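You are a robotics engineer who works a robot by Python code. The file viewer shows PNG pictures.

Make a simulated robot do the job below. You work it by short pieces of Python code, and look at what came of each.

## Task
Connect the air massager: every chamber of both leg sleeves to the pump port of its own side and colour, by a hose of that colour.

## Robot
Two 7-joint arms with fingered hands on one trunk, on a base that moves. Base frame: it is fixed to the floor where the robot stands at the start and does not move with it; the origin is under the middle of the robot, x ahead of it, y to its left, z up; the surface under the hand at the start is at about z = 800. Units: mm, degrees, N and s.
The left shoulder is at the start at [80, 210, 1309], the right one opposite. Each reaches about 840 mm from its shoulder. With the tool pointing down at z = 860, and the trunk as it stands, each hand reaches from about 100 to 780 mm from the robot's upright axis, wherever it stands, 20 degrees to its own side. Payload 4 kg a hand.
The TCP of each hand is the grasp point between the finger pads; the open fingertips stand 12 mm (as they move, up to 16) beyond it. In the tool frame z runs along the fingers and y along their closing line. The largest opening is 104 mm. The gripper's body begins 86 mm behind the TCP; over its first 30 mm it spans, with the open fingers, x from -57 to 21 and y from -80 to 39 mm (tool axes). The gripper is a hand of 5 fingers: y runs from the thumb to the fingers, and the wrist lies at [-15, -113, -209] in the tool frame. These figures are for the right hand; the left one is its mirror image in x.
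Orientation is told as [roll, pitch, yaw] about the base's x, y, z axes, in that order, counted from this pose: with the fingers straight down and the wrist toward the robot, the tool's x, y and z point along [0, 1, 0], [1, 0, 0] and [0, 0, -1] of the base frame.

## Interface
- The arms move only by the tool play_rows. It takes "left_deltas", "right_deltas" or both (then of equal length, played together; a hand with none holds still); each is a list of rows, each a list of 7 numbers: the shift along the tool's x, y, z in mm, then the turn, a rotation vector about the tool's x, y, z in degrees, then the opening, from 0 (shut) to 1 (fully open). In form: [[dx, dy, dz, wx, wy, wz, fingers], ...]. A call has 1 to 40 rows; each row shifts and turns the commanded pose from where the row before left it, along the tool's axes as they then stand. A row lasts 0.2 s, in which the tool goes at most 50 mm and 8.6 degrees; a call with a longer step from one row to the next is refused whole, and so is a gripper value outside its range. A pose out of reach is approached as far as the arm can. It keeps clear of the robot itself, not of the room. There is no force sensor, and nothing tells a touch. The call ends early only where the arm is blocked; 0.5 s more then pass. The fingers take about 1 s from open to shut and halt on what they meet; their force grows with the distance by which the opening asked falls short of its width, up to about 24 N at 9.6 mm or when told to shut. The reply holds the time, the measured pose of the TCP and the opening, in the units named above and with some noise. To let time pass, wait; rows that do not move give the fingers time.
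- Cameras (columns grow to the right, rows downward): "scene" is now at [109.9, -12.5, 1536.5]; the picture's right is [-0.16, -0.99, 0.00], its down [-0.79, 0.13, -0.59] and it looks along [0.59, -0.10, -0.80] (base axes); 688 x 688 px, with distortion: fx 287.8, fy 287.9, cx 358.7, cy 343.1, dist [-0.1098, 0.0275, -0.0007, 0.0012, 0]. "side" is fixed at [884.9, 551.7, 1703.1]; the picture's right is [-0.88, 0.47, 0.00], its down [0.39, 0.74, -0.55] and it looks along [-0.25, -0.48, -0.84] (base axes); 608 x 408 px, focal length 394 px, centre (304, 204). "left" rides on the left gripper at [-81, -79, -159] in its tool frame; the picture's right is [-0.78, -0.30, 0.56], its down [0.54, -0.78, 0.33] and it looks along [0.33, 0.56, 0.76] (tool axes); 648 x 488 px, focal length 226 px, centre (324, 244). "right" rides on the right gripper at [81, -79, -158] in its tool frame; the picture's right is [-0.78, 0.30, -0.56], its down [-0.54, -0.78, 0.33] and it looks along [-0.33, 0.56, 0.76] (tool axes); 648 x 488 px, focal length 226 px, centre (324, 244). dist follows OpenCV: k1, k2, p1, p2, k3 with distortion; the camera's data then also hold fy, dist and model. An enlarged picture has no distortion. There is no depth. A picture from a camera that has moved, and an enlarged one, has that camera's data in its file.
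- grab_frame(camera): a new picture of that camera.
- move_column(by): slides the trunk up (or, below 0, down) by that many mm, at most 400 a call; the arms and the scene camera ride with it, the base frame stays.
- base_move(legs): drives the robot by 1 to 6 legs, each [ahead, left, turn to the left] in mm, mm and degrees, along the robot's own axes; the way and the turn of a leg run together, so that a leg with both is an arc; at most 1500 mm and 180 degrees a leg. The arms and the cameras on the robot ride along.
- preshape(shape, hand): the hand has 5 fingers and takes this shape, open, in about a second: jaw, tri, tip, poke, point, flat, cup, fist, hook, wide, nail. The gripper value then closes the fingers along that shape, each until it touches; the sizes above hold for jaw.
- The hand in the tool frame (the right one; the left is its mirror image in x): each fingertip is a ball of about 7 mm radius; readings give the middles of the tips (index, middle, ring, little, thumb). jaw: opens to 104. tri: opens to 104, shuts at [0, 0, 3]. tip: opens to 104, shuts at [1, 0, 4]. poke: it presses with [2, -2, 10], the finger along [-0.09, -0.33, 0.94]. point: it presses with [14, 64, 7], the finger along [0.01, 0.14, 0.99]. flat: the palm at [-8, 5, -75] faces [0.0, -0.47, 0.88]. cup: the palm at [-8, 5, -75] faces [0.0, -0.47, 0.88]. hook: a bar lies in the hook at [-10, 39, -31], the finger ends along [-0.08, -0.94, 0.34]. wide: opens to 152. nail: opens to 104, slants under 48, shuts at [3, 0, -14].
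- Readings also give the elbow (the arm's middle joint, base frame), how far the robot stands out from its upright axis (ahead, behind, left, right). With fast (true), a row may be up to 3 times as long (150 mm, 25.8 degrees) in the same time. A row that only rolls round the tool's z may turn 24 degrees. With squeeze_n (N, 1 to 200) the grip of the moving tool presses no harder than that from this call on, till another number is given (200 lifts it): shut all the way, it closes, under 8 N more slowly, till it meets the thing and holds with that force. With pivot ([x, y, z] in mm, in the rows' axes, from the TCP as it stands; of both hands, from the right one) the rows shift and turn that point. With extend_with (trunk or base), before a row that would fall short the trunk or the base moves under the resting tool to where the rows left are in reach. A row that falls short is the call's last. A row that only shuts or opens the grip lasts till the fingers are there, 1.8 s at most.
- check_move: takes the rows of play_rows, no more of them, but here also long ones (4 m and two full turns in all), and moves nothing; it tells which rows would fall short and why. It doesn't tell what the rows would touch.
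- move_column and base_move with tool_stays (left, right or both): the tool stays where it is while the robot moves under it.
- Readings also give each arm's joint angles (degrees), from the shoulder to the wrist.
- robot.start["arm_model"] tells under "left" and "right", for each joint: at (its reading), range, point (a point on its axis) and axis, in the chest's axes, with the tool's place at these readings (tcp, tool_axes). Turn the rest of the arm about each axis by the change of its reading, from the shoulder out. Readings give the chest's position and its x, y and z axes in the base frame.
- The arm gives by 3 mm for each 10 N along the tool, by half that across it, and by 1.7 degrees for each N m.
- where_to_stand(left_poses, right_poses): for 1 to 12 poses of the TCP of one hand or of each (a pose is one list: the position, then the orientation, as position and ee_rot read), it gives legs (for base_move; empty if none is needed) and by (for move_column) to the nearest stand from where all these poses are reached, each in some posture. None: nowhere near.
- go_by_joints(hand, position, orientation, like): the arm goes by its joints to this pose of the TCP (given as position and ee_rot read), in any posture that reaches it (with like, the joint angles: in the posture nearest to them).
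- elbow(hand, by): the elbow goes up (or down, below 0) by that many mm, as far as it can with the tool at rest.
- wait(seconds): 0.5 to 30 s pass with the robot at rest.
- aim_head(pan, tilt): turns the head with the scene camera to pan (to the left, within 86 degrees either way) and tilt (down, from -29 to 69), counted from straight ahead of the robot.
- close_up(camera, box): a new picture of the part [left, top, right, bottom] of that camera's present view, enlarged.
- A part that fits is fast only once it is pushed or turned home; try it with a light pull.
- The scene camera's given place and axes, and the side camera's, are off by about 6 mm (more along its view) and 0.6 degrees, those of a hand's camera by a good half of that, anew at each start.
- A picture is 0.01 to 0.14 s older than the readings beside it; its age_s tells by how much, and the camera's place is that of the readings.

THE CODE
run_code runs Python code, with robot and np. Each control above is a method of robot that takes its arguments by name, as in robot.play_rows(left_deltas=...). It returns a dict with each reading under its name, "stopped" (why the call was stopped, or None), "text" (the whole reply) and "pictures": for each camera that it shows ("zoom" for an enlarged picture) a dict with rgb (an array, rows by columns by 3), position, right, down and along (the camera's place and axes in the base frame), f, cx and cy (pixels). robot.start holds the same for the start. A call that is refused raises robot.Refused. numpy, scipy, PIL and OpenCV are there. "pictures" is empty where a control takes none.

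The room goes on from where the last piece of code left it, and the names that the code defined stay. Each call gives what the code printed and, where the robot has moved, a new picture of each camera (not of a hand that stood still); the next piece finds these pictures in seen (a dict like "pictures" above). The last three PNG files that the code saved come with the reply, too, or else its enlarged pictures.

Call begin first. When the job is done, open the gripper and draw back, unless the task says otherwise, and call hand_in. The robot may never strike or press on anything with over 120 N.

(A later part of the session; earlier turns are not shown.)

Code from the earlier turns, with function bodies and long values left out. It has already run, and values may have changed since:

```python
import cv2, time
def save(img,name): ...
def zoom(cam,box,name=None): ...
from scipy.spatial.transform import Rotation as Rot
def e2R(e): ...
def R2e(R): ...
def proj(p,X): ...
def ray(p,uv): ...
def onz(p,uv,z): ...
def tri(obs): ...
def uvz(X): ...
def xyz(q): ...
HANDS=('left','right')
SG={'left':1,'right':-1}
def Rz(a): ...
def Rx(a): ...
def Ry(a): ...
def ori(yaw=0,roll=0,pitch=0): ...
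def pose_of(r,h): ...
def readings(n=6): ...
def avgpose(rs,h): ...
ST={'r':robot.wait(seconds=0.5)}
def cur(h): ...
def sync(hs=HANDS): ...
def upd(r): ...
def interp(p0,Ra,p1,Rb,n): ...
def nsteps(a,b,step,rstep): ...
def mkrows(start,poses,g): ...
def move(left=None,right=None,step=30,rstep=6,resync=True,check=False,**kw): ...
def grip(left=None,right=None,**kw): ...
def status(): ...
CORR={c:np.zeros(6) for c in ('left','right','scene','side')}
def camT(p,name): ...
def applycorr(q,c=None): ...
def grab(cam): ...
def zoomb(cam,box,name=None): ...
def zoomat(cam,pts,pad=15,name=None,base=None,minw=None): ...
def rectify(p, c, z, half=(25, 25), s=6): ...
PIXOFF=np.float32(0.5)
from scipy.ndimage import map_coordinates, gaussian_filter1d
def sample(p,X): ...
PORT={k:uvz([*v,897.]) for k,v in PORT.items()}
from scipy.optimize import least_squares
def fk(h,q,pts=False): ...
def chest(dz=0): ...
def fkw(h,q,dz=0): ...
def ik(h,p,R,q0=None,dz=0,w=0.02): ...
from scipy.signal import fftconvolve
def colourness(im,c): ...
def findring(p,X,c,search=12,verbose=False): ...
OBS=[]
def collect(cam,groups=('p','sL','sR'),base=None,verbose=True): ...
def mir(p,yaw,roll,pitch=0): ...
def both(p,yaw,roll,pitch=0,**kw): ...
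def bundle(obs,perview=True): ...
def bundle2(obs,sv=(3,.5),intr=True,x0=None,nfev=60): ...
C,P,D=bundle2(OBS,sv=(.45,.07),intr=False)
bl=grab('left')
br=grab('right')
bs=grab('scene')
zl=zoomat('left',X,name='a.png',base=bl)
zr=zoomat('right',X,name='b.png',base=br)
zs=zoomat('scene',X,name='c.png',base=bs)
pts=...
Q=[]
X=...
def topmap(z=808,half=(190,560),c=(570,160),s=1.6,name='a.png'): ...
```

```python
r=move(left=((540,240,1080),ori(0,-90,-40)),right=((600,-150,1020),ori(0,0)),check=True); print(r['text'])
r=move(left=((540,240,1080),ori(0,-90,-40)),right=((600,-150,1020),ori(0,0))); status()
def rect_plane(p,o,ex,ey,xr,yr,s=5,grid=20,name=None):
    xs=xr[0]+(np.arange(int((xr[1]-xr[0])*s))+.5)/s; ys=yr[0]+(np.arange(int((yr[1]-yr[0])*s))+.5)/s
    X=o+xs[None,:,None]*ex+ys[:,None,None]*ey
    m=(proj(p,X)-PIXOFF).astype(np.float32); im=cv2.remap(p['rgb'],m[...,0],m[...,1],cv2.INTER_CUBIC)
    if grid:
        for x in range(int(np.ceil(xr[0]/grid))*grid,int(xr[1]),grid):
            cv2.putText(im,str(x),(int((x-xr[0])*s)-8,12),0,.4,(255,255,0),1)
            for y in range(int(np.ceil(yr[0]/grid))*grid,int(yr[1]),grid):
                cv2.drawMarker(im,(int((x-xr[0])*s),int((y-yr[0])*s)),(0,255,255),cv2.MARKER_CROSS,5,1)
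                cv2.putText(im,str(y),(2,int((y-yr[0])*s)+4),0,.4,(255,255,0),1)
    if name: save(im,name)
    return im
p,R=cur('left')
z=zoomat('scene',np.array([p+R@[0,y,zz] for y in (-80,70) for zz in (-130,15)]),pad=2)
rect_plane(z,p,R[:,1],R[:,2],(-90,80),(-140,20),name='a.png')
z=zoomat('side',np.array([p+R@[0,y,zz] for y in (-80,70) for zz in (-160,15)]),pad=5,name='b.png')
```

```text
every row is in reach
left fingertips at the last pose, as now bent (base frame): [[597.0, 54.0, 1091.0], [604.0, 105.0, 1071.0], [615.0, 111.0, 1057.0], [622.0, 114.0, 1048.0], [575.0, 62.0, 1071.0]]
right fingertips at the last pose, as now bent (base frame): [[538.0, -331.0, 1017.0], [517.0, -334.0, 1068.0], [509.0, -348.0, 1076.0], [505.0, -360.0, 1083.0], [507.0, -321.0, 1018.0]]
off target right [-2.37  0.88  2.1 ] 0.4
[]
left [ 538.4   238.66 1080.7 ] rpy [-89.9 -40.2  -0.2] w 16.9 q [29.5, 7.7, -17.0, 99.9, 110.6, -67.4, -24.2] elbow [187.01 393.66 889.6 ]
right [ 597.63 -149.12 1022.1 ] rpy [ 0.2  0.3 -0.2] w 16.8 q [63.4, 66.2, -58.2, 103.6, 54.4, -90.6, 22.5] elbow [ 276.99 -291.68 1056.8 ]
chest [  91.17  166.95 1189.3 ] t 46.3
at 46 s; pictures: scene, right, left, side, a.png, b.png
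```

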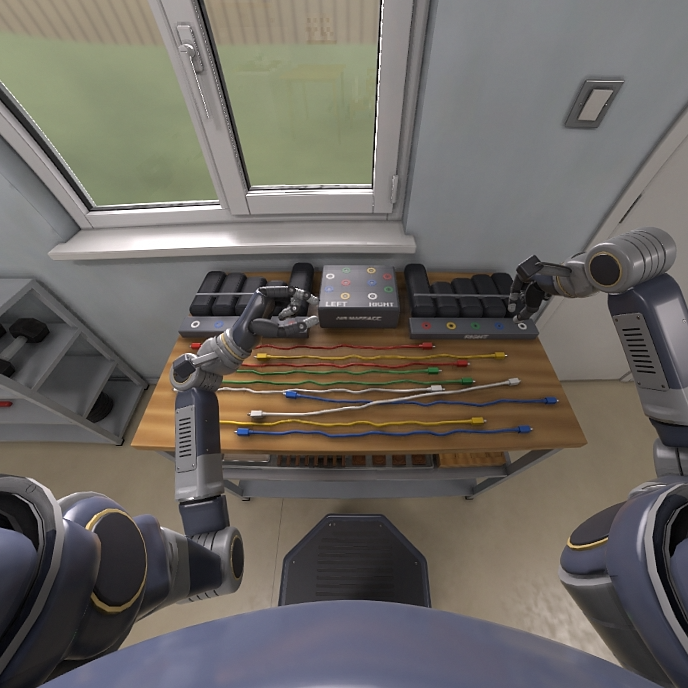

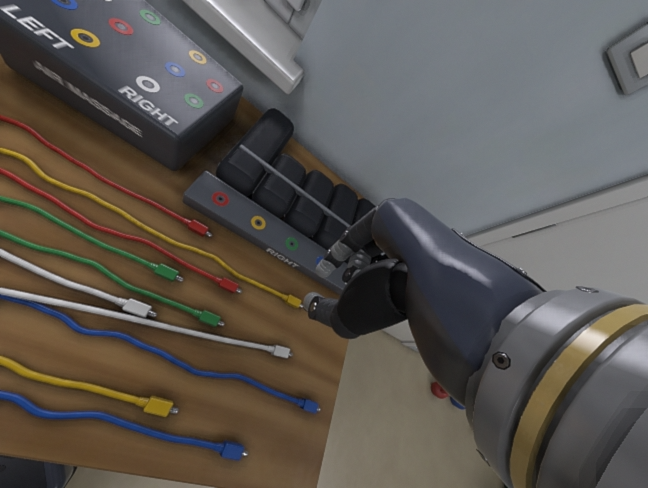

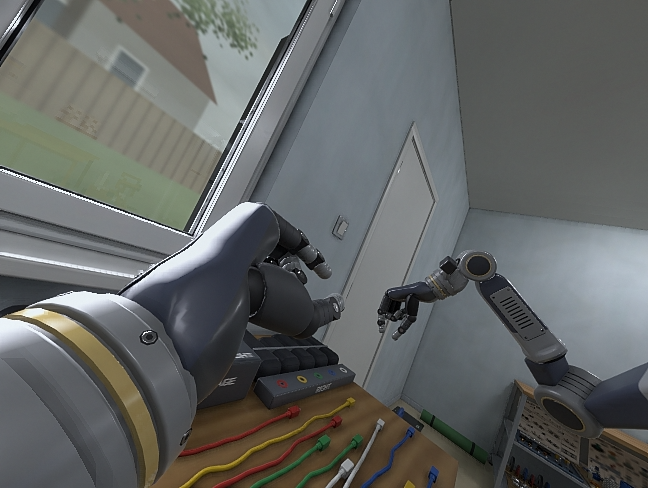

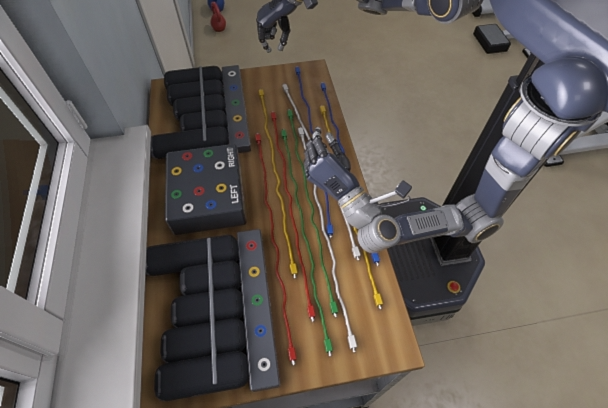

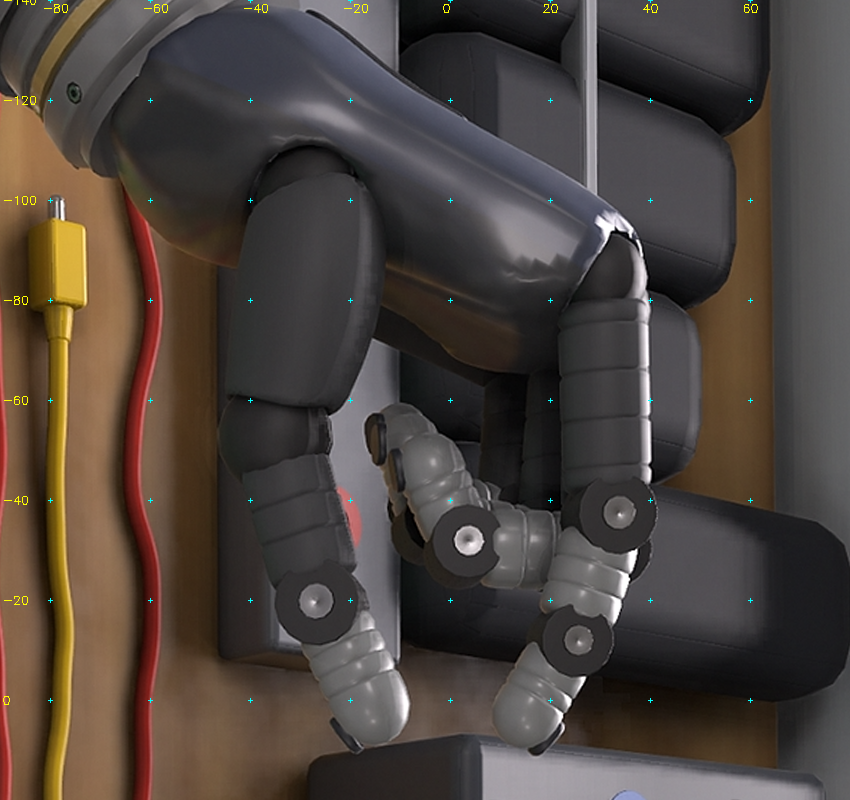

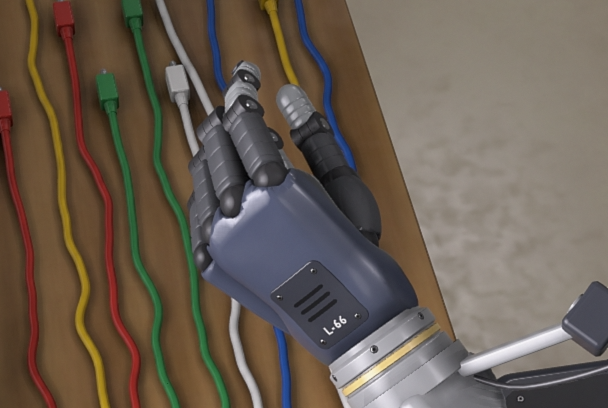

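```python
from scipy.spatial import ConvexHull
DIM=np.array([13.,7.,6.5,1.5])  # half length, half width, half height, corner radius
NIP=8.5
def likeness(im,c):
    im=im.astype(float); R_,G_,B_=im[...,0],im[...,1],im[...,2]; s=im.mean(-1)+15
    if c=='R': return (R_-1.7*G_-0.1*B_)/s
    if c=='G': return (G_-0.7*R_-0.5*B_)/s*1.5
    if c=='B': return (B_-0.7*R_-0.6*G_)/s
    if c=='Y': return (G_-0.35*R_-1.2*B_)/s
    if c=='W': return (B_-np.abs(R_-B_)*0.7)/150
SGN=np.array([[a,b,c] for a in(-1,1) for b in(-1,1) for c in(-1,1)],float)
def plugR(a,ydir):
    a=np.array(a,float); a/=np.linalg.norm(a); y=np.array(ydir,float); y-=a*(y@a); y/=np.linalg.norm(y); return np.stack([a,y,np.cross(a,y)],1)
def hullpts(p,c,R,dim,ds=1.0):
    loc=SGN*(dim[:3]-dim[3]); uv=proj(p,c+loc@R.T); h=ConvexHull(uv).vertices; cen=uv.mean(0); L=[];N=[]
    for i,j in zip(h,np.roll(h,-1)):
        e=uv[j]-uv[i]; n=np.array([e[1],-e[0]])/np.linalg.norm(e)
        if n@(uv[i]-cen)<0: n=-n
        sc_=p['f']/((c-p['position'])@p['along']); m=int(np.linalg.norm(e)/sc_/ds)
        for t in (np.arange(m)+.5)/max(m,1): L.append(SGN[i]*(1-t)+SGN[j]*t); N.append(n)
    return np.array(L),np.array(N)
def edgepix(p,c,R,dim,L,N):
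    X=c+(L*(dim[:3]-dim[3]))@R.T; d=X-p['position']; z=d@p['along']; uv=proj(p,X)
    q=(uv-[p['cx'],p['cy']])/p['f']; k=np.sqrt(1+(q*N).sum(1)**2)*p['f']/z
    return uv+N*(dim[3]*k)[:,None],k,X
def segdist(o,D,a,b):
    # distance of rays from a segment, and the depth of the nearest point
    t=np.linspace(0,1,9); Pn=a+t[:,None]*(b-a)-o; dep=D@Pn.T; d=np.sqrt(np.maximum((Pn**2).sum(1)[None]-dep**2,0)); i=d.argmin(1)
    return d.min(1),dep[np.arange(len(D)),i]
def fingercaps(h):
    p,R=cur(h); ft=np.array(ST['r'][h+'_fingertips']); i,t=ft[0],ft[4]; s=SG[h]
    caps=[(i,i+[-1*s,11,-16],7.5),(i+[-1*s,11,-16],[-4*s,33,-38],8.5),([-4*s,33,-38],[-6*s,32,-85],10),(t,t+[0,-11,-22],8.5),(t+[0,-11,-22],[-3*s,-34,-55],11),([-3*s,-32,-60],[-5*s,-28,-100],16),
          ([10*s,3,-32],[10*s,32,-32],9),([27*s,3,-38],[27*s,30,-34],9),([42*s,0,-42],[43*s,25,-42],9)]
    return [(p+R@np.array(a,float),p+R@np.array(b,float),r) for a,b,r in caps]
def fitplug(views,col,c0,R0_,caps=(),prior=(3,3,3,8,8,8),freedim=False,ranges=(3,2,1.2,0.8),verbose=True):
    x=np.zeros(10); Ls=[cv2.GaussianBlur(likeness(v['rgb'],col),(0,0),0.7) for v in views]
    def un(x): return c0+R0_@x[:3], R0_@Rot.from_rotvec(np.radians(x[3:6])).as_matrix(), DIM+x[6:]
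    for rg in ranges:
        c,R,dim=un(x); data=[]
        for v,Lk in zip(views,Ls):
            L,N=hullpts(v,c,R,dim); uv,k,X=edgepix(v,c,R,dim,L,N)
            ok=np.ones(len(L),bool); D_=np.array([ray(v,u) for u in uv]); dep=np.linalg.norm(X-v['position'],axis=1)
            for a,b,r in list(caps)+[(c-R[:,0]*14,c-R[:,0]*24,4.5),(c-R[:,0]*24,c-R[:,0]*50,4.0)]:
                d,dd=segdist(v['position'],D_,a,b); ok&=~((d<r+0.8)&((dd<dep+4)|(col=='W')|(r<5)))
            tt=np.arange(-rg-.6,rg+.61,0.1); Pp=uv[:,None,:]+N[:,None,:]*(tt[None,:,None]*k[:,None,None])-0.5
            pr=map_coordinates(Lk,[Pp[...,1],Pp[...,0]],order=1,cval=np.nan); ok&=~np.isnan(pr).any(1); pr=np.nan_to_num(pr)
            g=-gaussian_filter1d(pr,2,axis=1,order=1,mode='nearest')*np.exp(-0.5*(tt/(rg*1.2))**2); j=g[:,5:-5].argmax(1)+5; ii=np.arange(len(L))
            inn=pr[ii,j-5]; out=pr[ii,j+5]
            ok&=(inn-out>0.15)&(inn>THR[col])
            data.append((v,L[ok],N[ok],(uv+N*(tt[j]*k)[:,None])[ok]))
        def f(x,split=False):
            c,R,dim=un(x); res=[]
            for v,L,N,E in data:
                if len(L)==0: res.append(np.zeros(0)); continue
                uv,k,_=edgepix(v,c,R,dim,L,N); res.append(((uv-E)*N).sum(1)/k)
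            if split: return res
            return np.r_[np.concatenate(res)/0.25,x[:6]/np.array(prior),x[6:]/(1 if freedim else 1e-3)]
        x=least_squares(f,x,loss='cauchy',f_scale=max(1,rg)).x
    c,R,dim=un(x); res=f(x,True)
    if verbose: print('fit',col,'c',c,'axis',R[:,0],'d',x[:6],[(v['name'],int((np.abs(r)<.35).sum()),len(r)) for v,r in zip(views,res)],dim if freedim else '')
    return c,R,data
THR={'R':0.3,'G':0.25,'B':0.3,'Y':0.25,'W':0.35}
def overlay(views,c,R,data=None,name=None,size=330,extra=(),half=26):
    tiles=[]
    for n,v in enumerate(views):
        k=v['f']/((c-v['position'])@v['along']); cc=proj(v,c+R[:,0]*3); s=size/(2*half*k)
        M=np.array([[s,0,size/2-s*(cc[0]-.5)-.5],[0,s,size/2-s*(cc[1]-.5)-.5]]); im=cv2.warpAffine(v['rgb'],M,(size,size),flags=cv2.INTER_CUBIC)
        tf=lambda u:tuple(np.round(((np.asarray(u)-cc)*s+size/2-.5)*8).astype(int).tolist())
        L,N=hullpts(v,c,R,DIM,2); uv,_,_=edgepix(v,c,R,DIM,L,N)
        for u in uv: cv2.circle(im,tf(u),8,(255,0,255),-1,cv2.LINE_AA,3)
        cv2.circle(im,tf(proj(v,c+R[:,0]*(DIM[0]+NIP-2.75))),int(8*2.75*k*s),(0,255,255),1,cv2.LINE_AA,3)
        cv2.circle(im,tf(proj(v,c-R[:,0]*(DIM[0]+10))),12,(0,255,255),-1,cv2.LINE_AA,3)
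        for X in extra: cv2.circle(im,tf(proj(v,X)),14,(255,255,0),-1,cv2.LINE_AA,3)
        cv2.putText(im,v['name'],(3,12),0,.4,(255,255,0),1); tiles.append(im)
    im=np.concatenate(tiles,1)
    if name: save(im,name)
    return im
c0=np.array([524.8,323,806.]); Rp=plugR([.07,1,0],[1,0,0])
c,R,dat=fitplug([zl,zr,zs],'B',c0,Rp,freedim=True)
overlay([zl,zr,zs],c,R,name='a.png',size=400)
```

```text
fit B c [525.21 323.15 805.86] axis [0.11 0.99 0.  ] d [ 0.18  0.4   0.14 -2.28  0.    2.25] [('left', 65, 65), ('right', 75, 75), ('scene', 32, 33)] [13.01  6.84  6.44  1.21]
at 46 s; pictures: a.png
```

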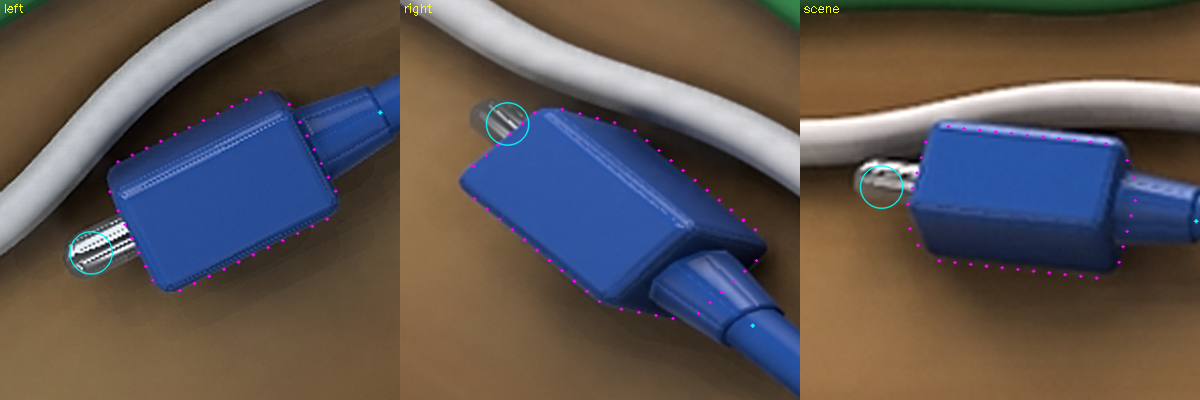

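```python
DIM=np.array([13.,6.9,6.5,1.2]); NIP=10.
RINGR=12.5
def findring(p,X,c,search=3,minpts=22):
    W,H=p['rgb'].shape[1],p['rgb'].shape[0]; uv=proj(p,X)
    if (X-p['position'])@p['along']<20 or not(8<uv[0]<W-8 and 8<uv[1]<H-8): return None
    s=3; half=search+16
    im=colourness(rectify(p,X,X[2],(half,half),s),c)
    g=(np.arange(30*s)+.5)/s-15; rr=np.hypot(*np.meshgrid(g,g))
    a=((rr>8)&(rr<12)).astype(float); b=((rr>13)&(rr<15)).astype(float)
    cc=fftconvolve(im,a/a.sum()-b/b.sum(),'valid'); i,j=np.unravel_index(cc.argmax(),cc.shape)
    if cc.max()<8: return None
    C=np.array([X[0]+half-(i/s+15),X[1]+half-(j/s+15),X[2]])
    for it in range(2):
        an=np.linspace(0,2*np.pi,72,endpoint=False); rad=np.arange(10.,15.1,0.1); D=np.stack([np.cos(an),np.sin(an),0*an],-1)
        pr=colourness(sample(p,C+rad[None,:,None]*D[:,None,:]),c); good=~np.isnan(pr).any(1); pr=np.nan_to_num(pr)
        hi=pr[:,:8].mean(1); lo=pr[:,-8:].mean(1); con=hi-lo; good&=con>8
        if good.sum()<minpts: return None
        med=np.percentile(con[good],60); good&=(con>0.7*med)&(con<1.35*med)
        if good.sum()<minpts: return None
        e=9.95+0.1*np.clip((pr-lo[:,None])/np.maximum(con,1e-3)[:,None],0,1).sum(1); P=(C+e[:,None]*D)[good,:2]
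        f=least_squares(lambda x:np.r_[np.linalg.norm(P-x[:2],axis=1)-x[2],(x[2]-RINGR)*1.0],[C[0],C[1],RINGR],loss='cauchy',f_scale=0.15); C[:2]=f.x[:2]
    return dict(C=C,r=f.x[2],inl=int((np.abs(f.fun[:-1])<0.35).sum()),uv=proj(p,C))
def refine(pics,verbose=True,keys=None,search=3):
    # pics: pictures of one camera at one robot state; returns the corrected pictures
    obs=[]
    for z in pics:
        for k in (keys or PORT):
            o=findring(z,PORT[k],k[2],search)
            if o and o['inl']>=34 and abs(o['r']-RINGR)<0.45: obs.append((z,k,o['uv'],o['inl']))
    name=pics[0]['name']; sg=np.array([.6,.6,.6,.08,.08,.08])*(1 if name!='side' else .3)
    def f(x):
        res=[x/sg]
        for z,k,uv,n in obs:
            q=applycorr(z,CORR[name]+x); res.append((proj(q,PORT[k])-uv)*((PORT[k]-q['position'])@q['along'])/q['f']/(0.08 if n>60 else 0.2))
        return np.concatenate(res)
    s=least_squares(f,np.zeros(6),loss='soft_l1')
    if verbose: print('refine',name,s.x,len(obs),'rms',np.sqrt(np.mean(s.fun[6:]**2)).round(2) if obs else None)
    return [applycorr(z,CORR[name]+s.x) for z in pics]
TH=50.; BACK=2.0
def PINCH(h): return np.array([0.3*SG[h],-0.8,3.3])
def pickpose(h,c,a,th=TH,zc=807.6,up=0):
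    s=SG[h]; yaw=np.degrees(np.arctan2(-s*a[0],s*a[1])); R=ori(yaw,s*th); a=np.array([a[0],a[1],0.]); a/=np.linalg.norm(a)
    q=np.array([c[0],c[1],zc+up])-BACK*a
    return q-R@PINCH(h),R
def tableplug(col,uv,a,cams=('scene',),bases=None,name=None):
    c0=np.array([uv[0],uv[1],805.9]); vs=[zoomat(cm,c0,base=(bases or {}).get(cm)) for cm in cams]
    c,R,_=fitplug(vs,col,c0,plugR(a,[1,0,0]),prior=(4,4,.3,1,1,8),ranges=(4,3,2,1.2,.8))
    return c,R,vs
HOSE={'RA':((668,614),(676,-25)),'YA':((635,417),(645,-222)),'RB':((611,528),(619,-110)),'GA':((588,609),(597,-30)),'GB':((558,527),(566,-112)),'WA':((534,610),(545,-30)),'BA':((525,323),(509,-315)),'WB':((474,398),(563,-234)),'YB':((452,527),(460,-113)),'BB':((429,419),(437,-220))}
grip(left=0.21,right=0.21); print(ST['r']['left_fingertips'],ST['r']['right_fingertips'],ST['r']['left_width'])
tl=pickpose('left',(558,527),(0,1),up=130); tr=pickpose('right',(566,-112),(0,-1),up=130)
move(left=((580,450,1020),ori(0,0)))
print(move(left=tl,right=tr,check=True)['text'])
move(left=tl,right=tr); status()
```

```text
[[0.0, 17.5, 4.3], [9.3, -4.3, -46.5], [24.5, -7.4, -55.9], [36.4, -7.5, -60.9], [-0.1, -19.2, 4.0]] [[-0.5, 18.5, 4.5], [-9.8, -3.2, -46.1], [-25.1, -7.1, -54.0], [-36.6, -7.7, -62.1], [-0.4, -18.8, 3.1]] 22.1
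off target left [ 3.09  1.27 -0.8 ] 0.4
[]
every row is in reach
left fingertips at the last pose, as now bent (base frame): [[708.0, 322.0, 938.0], [677.0, 297.0, 977.0], [675.0, 301.0, 995.0], [675.0, 304.0, 1007.0], [673.0, 333.0, 938.0]]
right fingertips at the last pose, as now bent (base frame): [[524.0, -286.0, 936.0], [513.0, -248.0, 975.0], [509.0, -251.0, 993.0], [507.0, -252.0, 1006.0], [489.0, -274.0, 936.0]]
left [556.03 523.23 939.1 ] rpy [50.1  0.1  0.2] w 22.1 q [61.3, 35.8, -80.2, 114.6, -19.3, -96.3, 0.8] elbow [233.35 537.73 944.4 ]
right [ 568.95 -106.81  938.7 ] rpy [-50.3  -0.2  -0.1] w 20.8 q [41.5, 67.9, -98.7, 109.4, 9.5, -111.4, 40.7] elbow [ 365.92 -241.44 1077.1 ]
chest [  92.54  167.28 1190.4 ] t 53.4
at 53 s; pictures: scene, right, left, side
```

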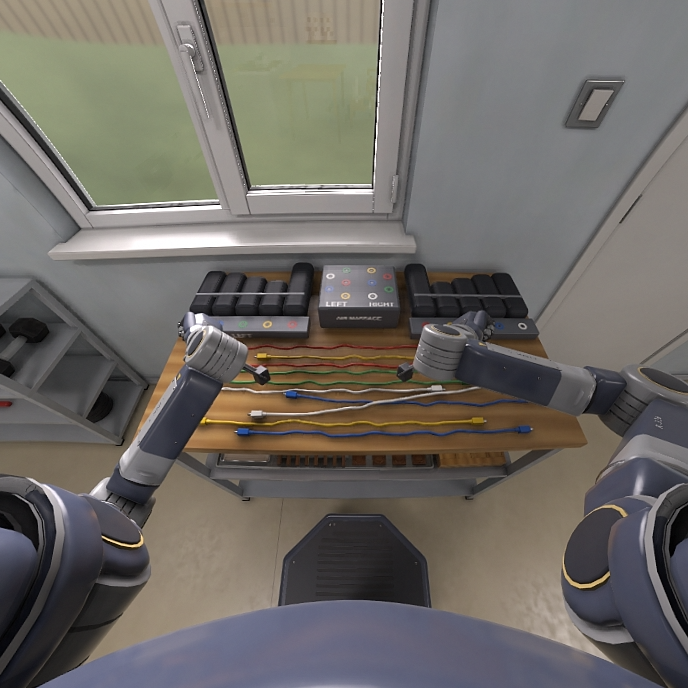

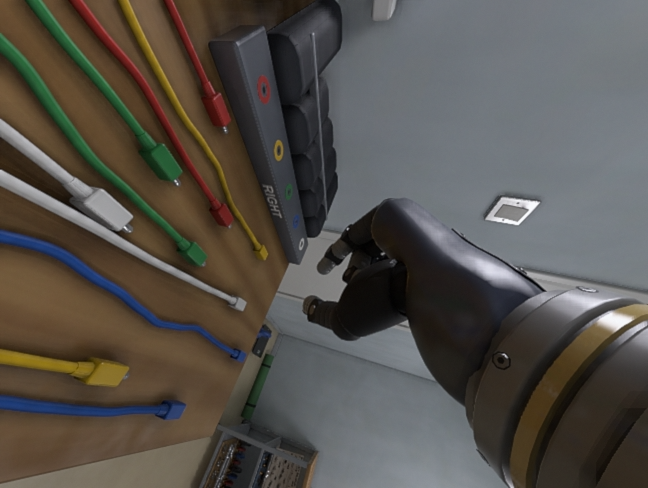

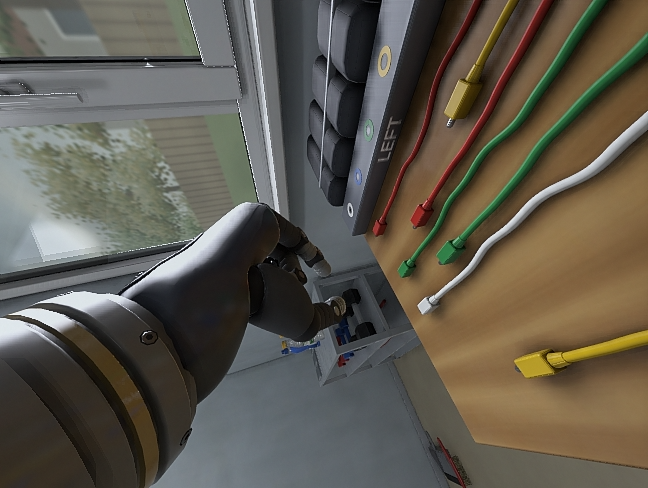

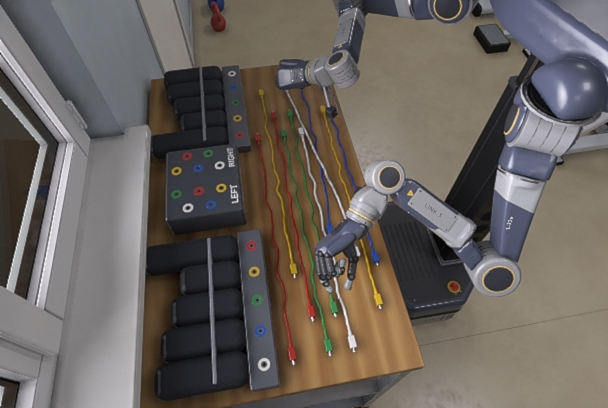

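```python
PL={}
ims=[]
for h,uv in zip(HANDS,HOSE['GB']):
    c,R,vs=tableplug('G',uv,[0,SG[h],0],cams=(h,'side')); PL[h]=(c,R); ims.append(overlay(vs,c,R,size=300))
save(np.concatenate(ims,1),'a.png')
```

```text
fit G c [557.82 527.38 806.26] axis [-0.01  1.   -0.  ] d [ 0.38 -0.18 -0.36  0.56 -0.12 -0.84] [('left', 61, 61), ('side', 47, 49)] 
fit G c [ 566.21 -107.58  807.08] axis [ 0.03 -1.   -0.03] d [-4.42  0.21  1.18  0.04  2.    1.82] [('right', 63, 63), ('side', 21, 40)]
at 53 s; pictures: a.png
```

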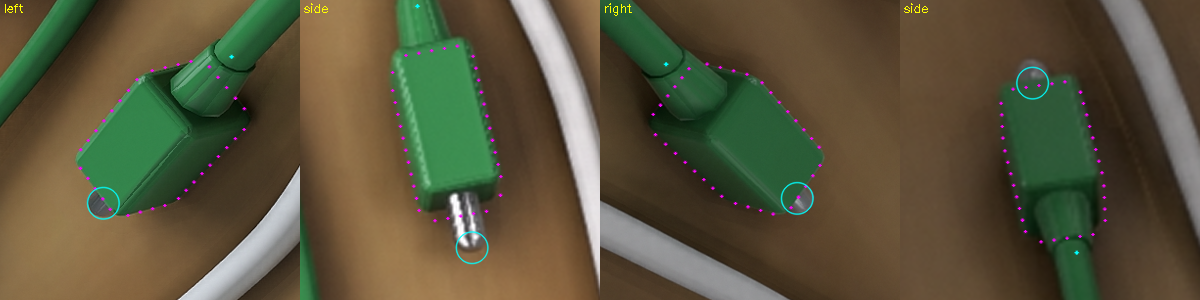

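```python
def fine(left=None,right=None,tol=0.7,n=3,**kw):
    for i in range(n):
        tg={h:t for h,t in (('left',left),('right',right)) if t is not None and (i==0 or np.linalg.norm(cur(h)[0]-t[0])>tol)}
        if not tg: break
        r=move(**tg,**kw)
        if r.get('stopped'): break
    return {h:(cur(h)[0]-t[0]).round(1) for h,t in (('left',left),('right',right)) if t is not None}
print(fine(**{h:pickpose(h,PL[h][0],PL[h][1][:,0],up=25) for h in HANDS},step=20))
for h in HANDS:
    c,R,vs=tableplug('G',PL[h][0],PL[h][1][:,0],cams=(h,)); PL[h]=(c,R)
print(fine(**{h:pickpose(h,PL[h][0],PL[h][1][:,0],up=0) for h in HANDS},step=6,n=2)); status()
ims=[]
for h in HANDS:
    ims.append(zoomat(h,PL[h][0],minw=150)['rgb'])
save(np.concatenate(ims,1),'a.png')
```

```text
off target left [ 0.44 -2.53  2.31] 0.2
[]
{'left': array([ 0.1, -1.6, -0.2]), 'right': array([1.4, 0.6, 0.5])}
fit G c [559.62 527.27 806.45] axis [-0.01  1.    0.02] d [-0.13  1.8  -0.55 -0.4   1.14  0.23] [('left', 50, 51)] 
fit G c [ 567.46 -111.47  806.87] axis [ 0.03 -1.    0.01] d [ 3.9   1.14  1.11  0.25 -2.38 -0.12] [('right', 51, 51)] 
{'left': array([-0.5, -1.4,  1.6]), 'right': array([0.1, 0.1, 1.6])}
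left [559.96 521.15 811.1 ] rpy [50.1  0.   0.7] w 21.4 q [75.0, 26.1, -99.4, 98.1, -31.8, -77.3, 15.2] elbow [186.71 512.37 921.5 ]
right [ 568.26 -106.62  811.1 ] rpy [-50.    0.1   1.7] w 21.8 q [42.9, 57.0, -114.2, 95.5, -1.4, -97.1, 51.4] elbow [ 346.57 -232.38 1032.2 ]
chest [  90.2  168.  1189.7] t 59.0
at 59 s; pictures: scene, right, left, side, a.png
```

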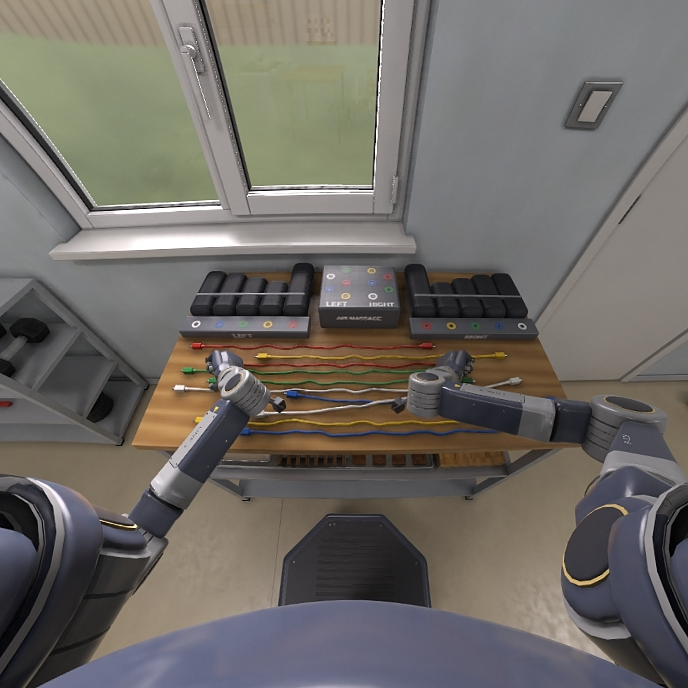

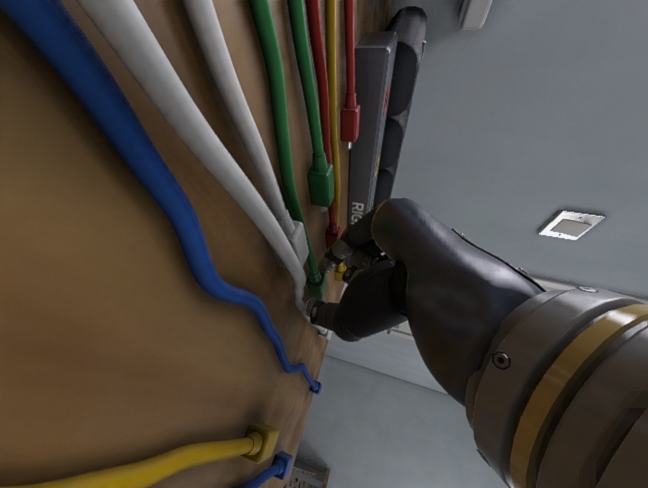

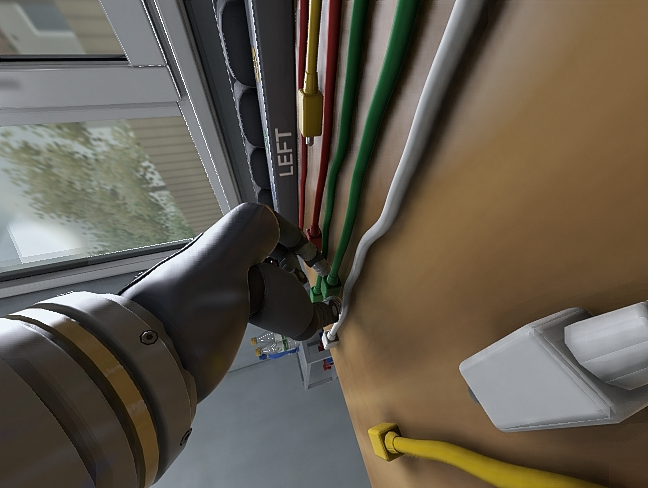

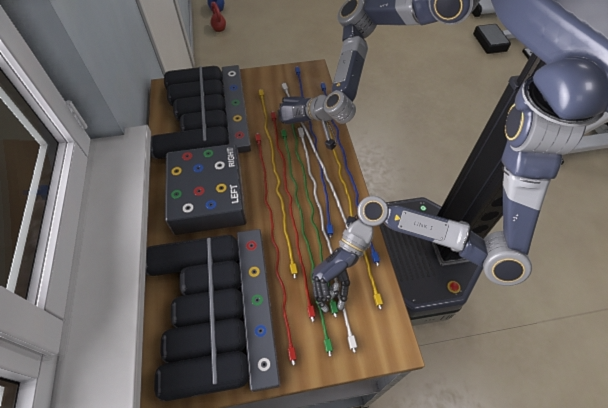

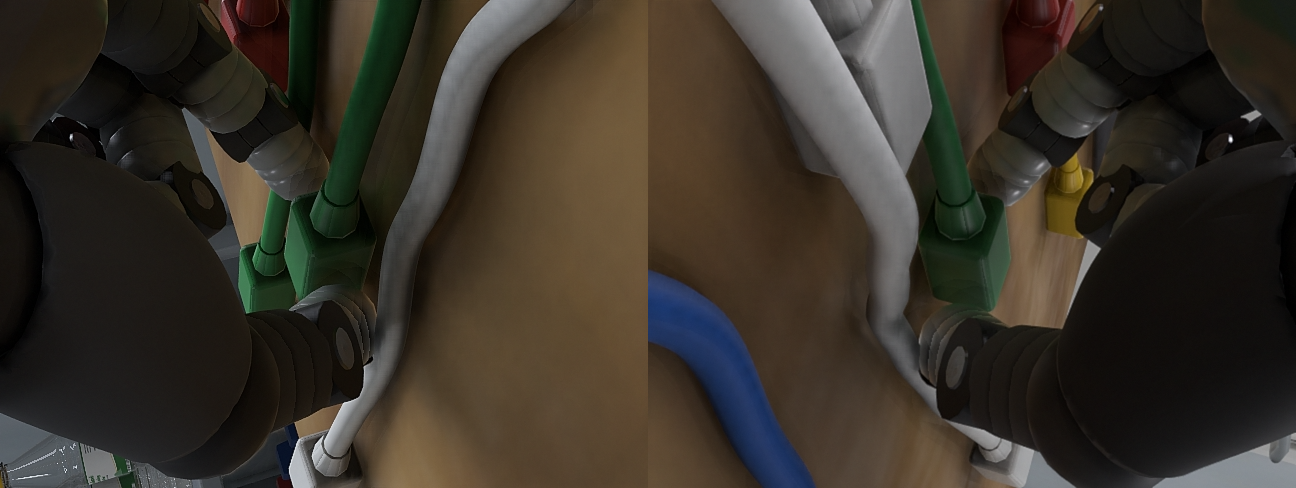

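```python
grip(left=0.14,right=0.14,squeeze_n=8)
print(fine(**{h:pickpose(h,PL[h][0],PL[h][1][:,0],up=0) for h in HANDS},step=6,n=1))
grip(left=0,right=0,squeeze_n=200); status(); print(ST['r']['left_fingertips'],ST['r']['right_fingertips'])
GR={h:cur(h) for h in HANDS}
move(**{h:(cur(h)[0]+[0,-SG[h]*8,40],cur(h)[1]) for h in HANDS},step=8); status()
ims=[]
for h in HANDS:
    ims.append(zoomat(h,cur(h)[0],minw=120)['rgb'])
save(np.concatenate(ims,1),'a.png')
z=zoomat('side',cur('left')[0],name='b.png')
```

```text
{'left': array([-0.5,  0.3, -0.5]), 'right': array([ 0.4, -1. ,  0.8])}
left [563.05 523.94 810.  ] rpy [50.1 -0.5  0.5] w 12.2 q [75.4, 26.2, -99.6, 97.9, -31.9, -76.5, 15.5] elbow [183.34 515.28 924.9 ]
right [ 570.34 -107.83  809.4 ] rpy [-50.   -0.7   1.5] w 10.0 q [43.1, 56.9, -114.7, 95.3, -2.4, -96.7, 52.1] elbow [ 342.34 -231.65 1031.7 ]
chest [  89.16  167.97 1189.4 ] t 61.8
[[-1.6, 10.7, 3.4], [7.8, -2.9, -56.2], [24.4, -6.8, -63.2], [36.3, -7.8, -68.5], [0.3, -10.9, 1.5]] [[1.2, 9.1, 3.9], [-8.2, -1.8, -58.8], [-25.2, -4.1, -64.4], [-37.4, -4.6, -70.3], [-6.1, -12.8, 2.2]]
off target left [-1.47  1.84 -2.8 ] 0.5
[]
off target right [ 0.93 -2.44 -4.  ] 0.4
[]
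left [561.58 517.78 847.2 ] rpy [50.  -0.1  0.7] w 14.4 q [70.7, 27.3, -93.9, 103.5, -29.0, -82.7, 10.4] elbow [196.76 516.69 923.8 ]
right [ 571.26 -102.28  845.4 ] rpy [-49.7  -0.5   1.6] w 9.2 q [42.7, 60.0, -111.1, 100.7, 0.8, -101.0, 49.2] elbow [ 349.95 -233.38 1045.1 ]
chest [  92.06  167.44 1190.1 ] t 63.5
at 64 s; pictures: scene, right, left, side, a.png, b.png
```

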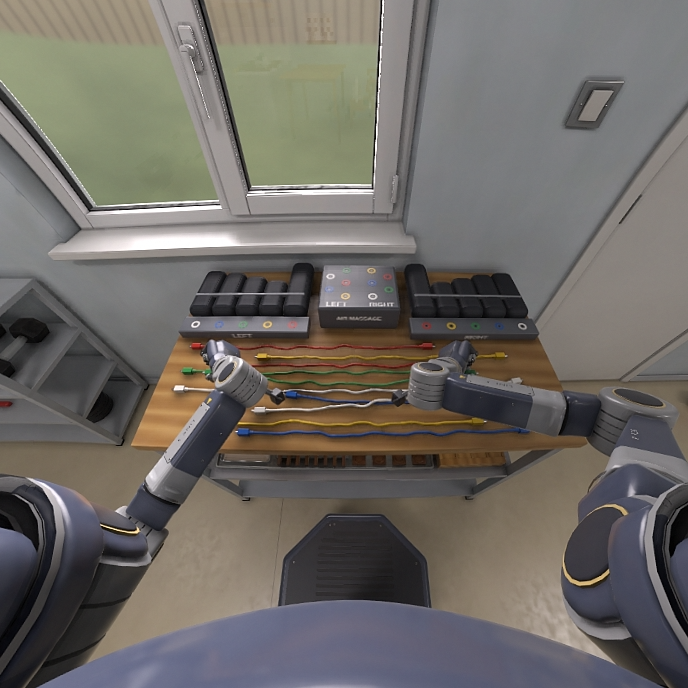

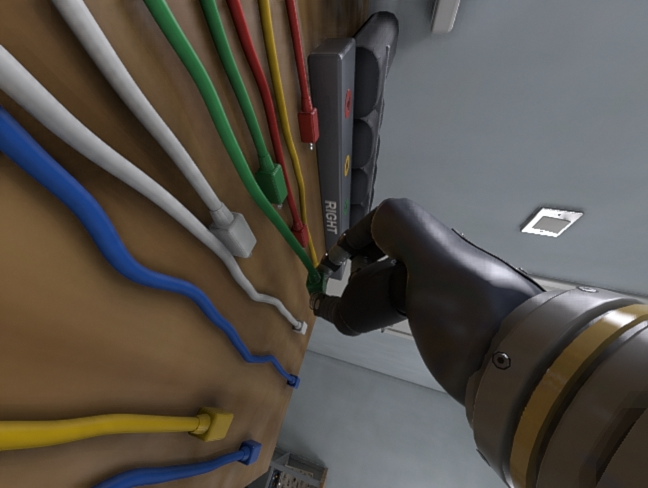

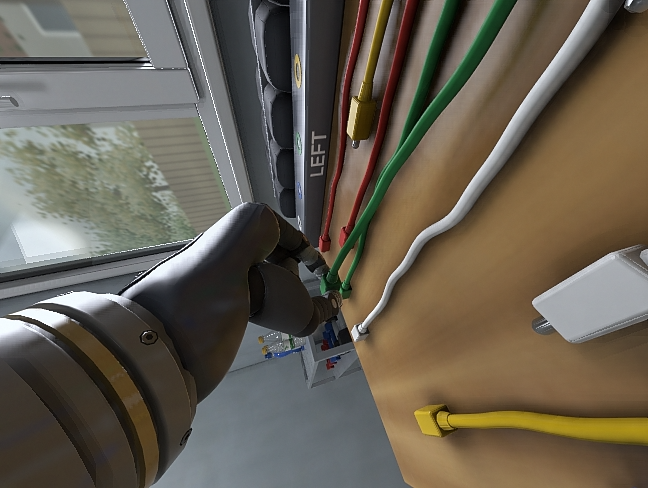

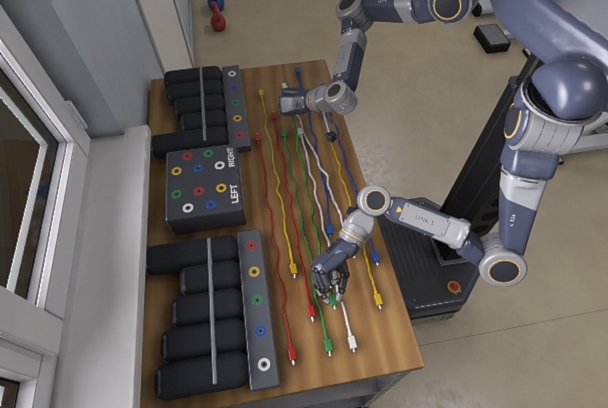

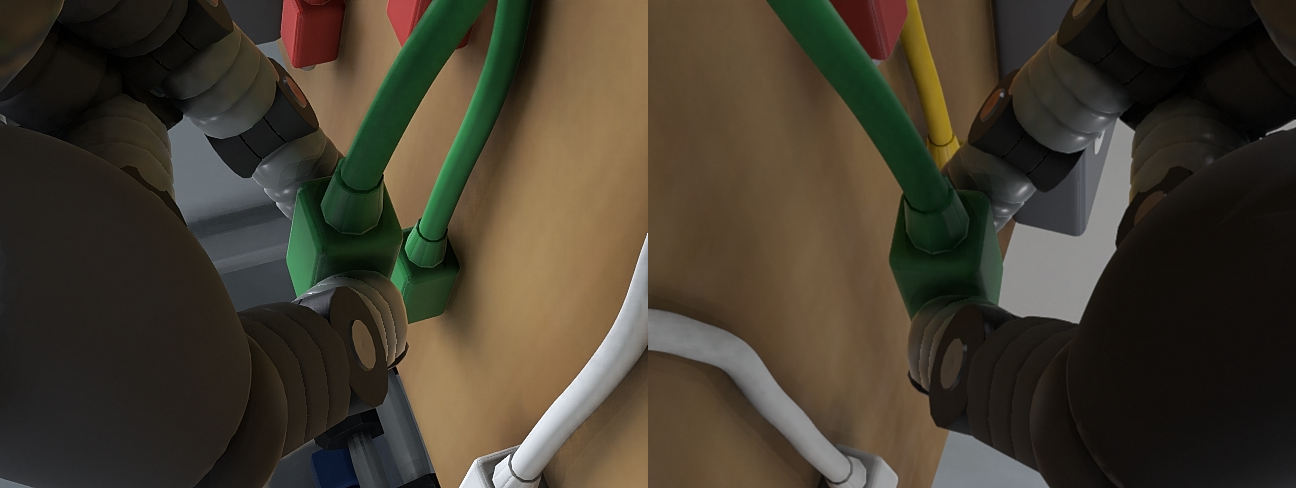

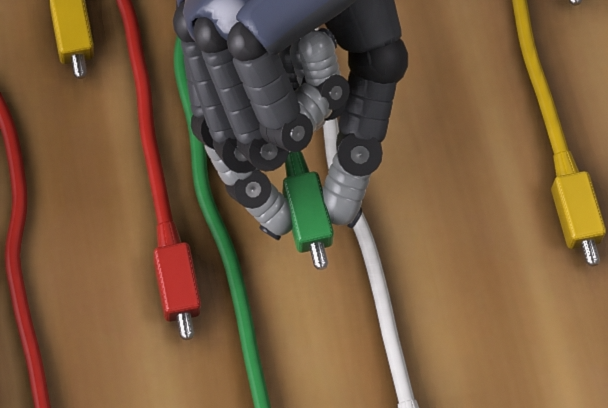

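```python
print(ST['r']['left_fingertips'],ST['r']['right_fingertips'])
move(left=((560,480,960),ori(0,50)),right=((566,-60,960),ori(0,-50)),step=20)
move(left=((640,440,1060),ori(0,0)),right=((640,-20,1060),ori(0,0)),step=20,rstep=5)
move(left=((720,440,1060),ori(35,-40)),right=((720,40,1060),ori(-35,40)),step=20,rstep=5); status()
print(ST['r']['left_fingertips'],ST['r']['right_fingertips'])
def nominal(h,th=TH):
    p,R=cur(h); a=np.array([SG[h]*np.cos(np.radians(th)),0,np.sin(np.radians(th))])
    return p+R@(PINCH(h)+BACK*a), plugR(R@a,R[:,1])
VS={}
for h in HANDS:
    c,R=nominal(h); VS[h]=[zoomat(cm,c) for cm in (h,'scene','side','left' if h=='right' else 'right')]
save(np.concatenate([overlay(VS[h],*nominal(h),size=330,half=35) for h in HANDS],0),'a.png')
```

```text
[[-1.6, 10.7, 3.4], [7.7, -2.6, -58.9], [25.8, -3.4, -66.0], [37.3, -4.7, -71.5], [0.2, -12.3, 2.1]] [[1.9, 10.0, 4.6], [-7.5, -1.7, -58.6], [-25.2, -3.7, -65.2], [-37.3, -5.3, -71.3], [-3.6, -12.4, 1.9]]
off target left [ 2.77 -0.86 -3.1 ] 0.3
[]
left [ 722.77  439.14 1056.9 ] rpy [-39.7  -0.1  35.1] w 14.1 q [25.1, 48.0, -10.9, 91.3, 23.2, -86.6, 44.8] elbow [355.73 470.14 973.5 ]
right [ 719.97   41.31 1057.5 ] rpy [ 39.7   0.  -34.8] w 9.1 q [36.4, 67.0, -62.0, 95.8, 33.8, -76.7, 91.6] elbow [ 377.45 -218.35 1061.9 ]
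chest [  93.86  167.4  1188.8 ] t 72.4
[[-1.6, 10.7, 3.4], [7.7, -2.6, -58.9], [25.8, -3.4, -66.0], [37.3, -4.7, -71.5], [-0.2, -13.2, 2.3]] [[0.8, 8.8, 3.2], [-8.1, -2.2, -58.1], [-25.2, -3.7, -65.2], [-37.3, -5.3, -71.3], [-5.7, -14.1, 4.0]]
at 73 s; pictures: scene, right, left, side, a.png
```

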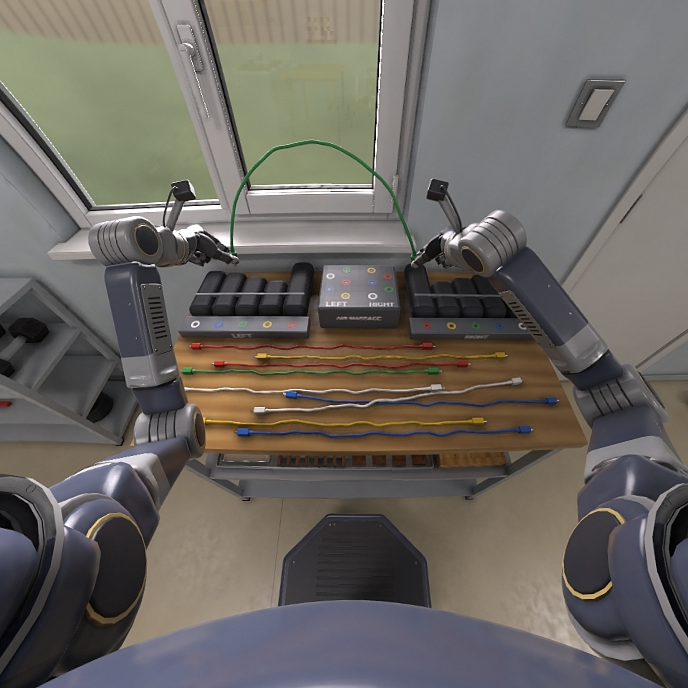

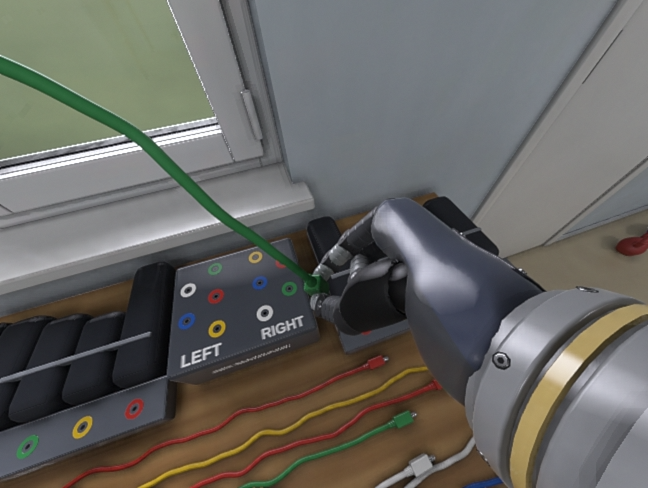

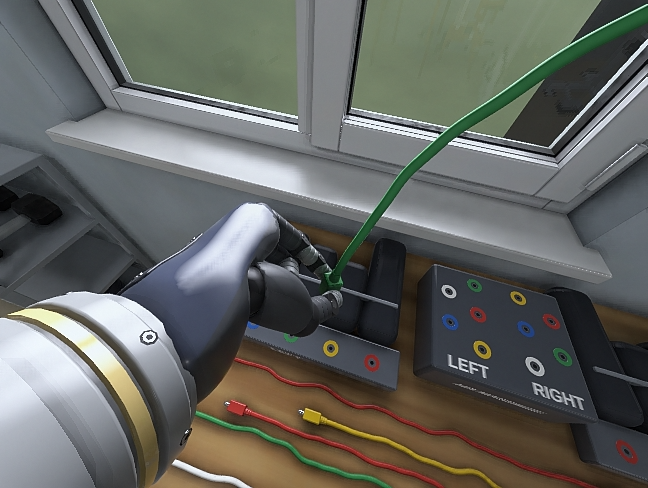

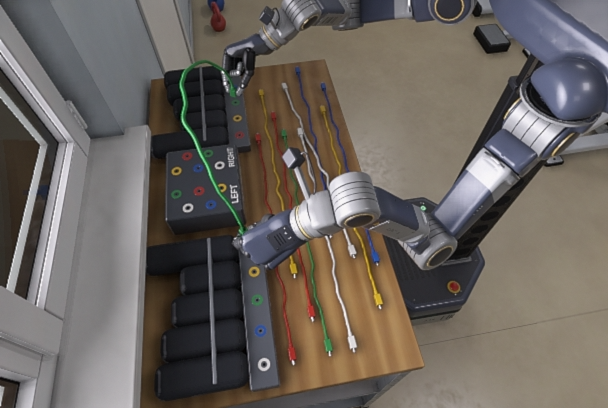

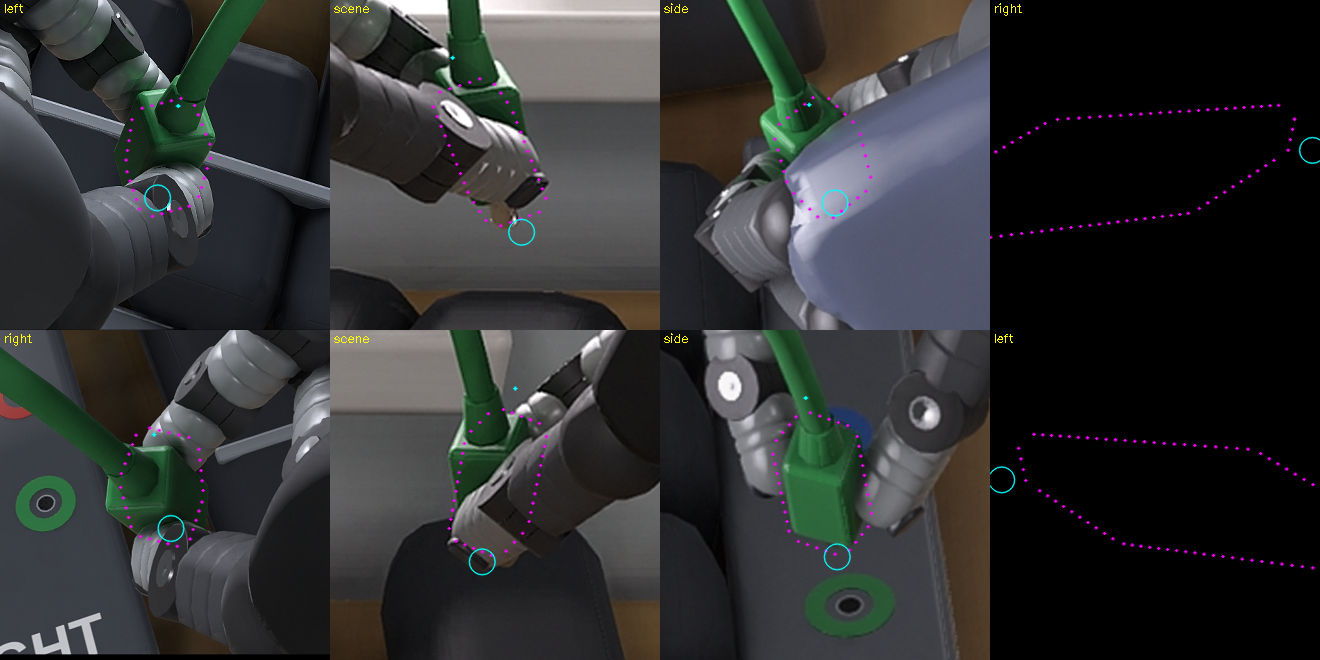

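```python
def score(views,col,c,R,caps):
    # outline support: clear colour edges lying on the model's outline
    tot=0
    for v in views:
        key='L'+col
        if key not in v: v[key]=cv2.GaussianBlur(likeness(v['rgb'],col),(0,0),0.7)
        L,N=hullpts(v,c,R,DIM); uv,k,X=edgepix(v,c,R,DIM,L,N)
        g=lambda t:map_coordinates(v[key],[(uv+N*t*k[:,None])[:,1]-.5,(uv+N*t*k[:,None])[:,0]-.5],order=1)
        a=g(-0.6);b=g(0.6); tot+=((a-b>0.15)&(a>THR[col])).sum()
    return tot
def inhand(h,col,views,ths=(30,45,60,75),start=None,verbose=True):
    caps=fingercaps(h); best=None
    for c0,R0_ in ([start] if start is not None else [])+[nominal(h,t) for t in ths]:
        try: c,R,d=fitplug(views,col,c0,R0_,caps,prior=(4,1.5,4,6,12,5),ranges=(4,3,2,1.2,.8),verbose=False)
        except Exception as e: print(e); continue
        s=score(views,col,c,R,caps)
        if best is None or s>best[0]: best=(s,c,R,d)
    s,c,R,d=best; p,Rt=cur(h); a=Rt.T@R[:,0]; HOLD[h]=(Rt.T@(c-p),Rt.T@R)
    if verbose: print(h,'score',s,[(v[0]['name'],len(v[1])) for v in d],'c_tool',Rt.T@(c-p),'theta',np.degrees(np.arctan2(a[2],a[0]*SG[h])).round(1),'a_y',np.degrees(a[1]).round(1),'world axis',R[:,0],'tip',c+R[:,0]*(DIM[0]+NIP))
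    return c,R
HOLD={}
ims=[]
for h in HANDS:
    c,R=inhand(h,'G',VS[h][:3]); ims.append(overlay(VS[h][:3],c,R,size=380))
save(np.concatenate(ims,0),'a.png')
```

```text
left score 58 [('left', 28), ('scene', 13), ('side', 7)] c_tool [0.11 1.08 2.47] theta 41.8 a_y 2.2 world axis [-0.05  0.14 -0.99] tip [ 723.32  441.87 1032.21]
right score 84 [('right', 23), ('scene', 11), ('side', 39)] c_tool [-0.91 -1.73  4.46] theta 37.9 a_y 11.7 world axis [ 0.05 -0.29 -0.96] tip [ 720.88   37.39 1031.5 ]
at 73 s; pictures: a.png
```

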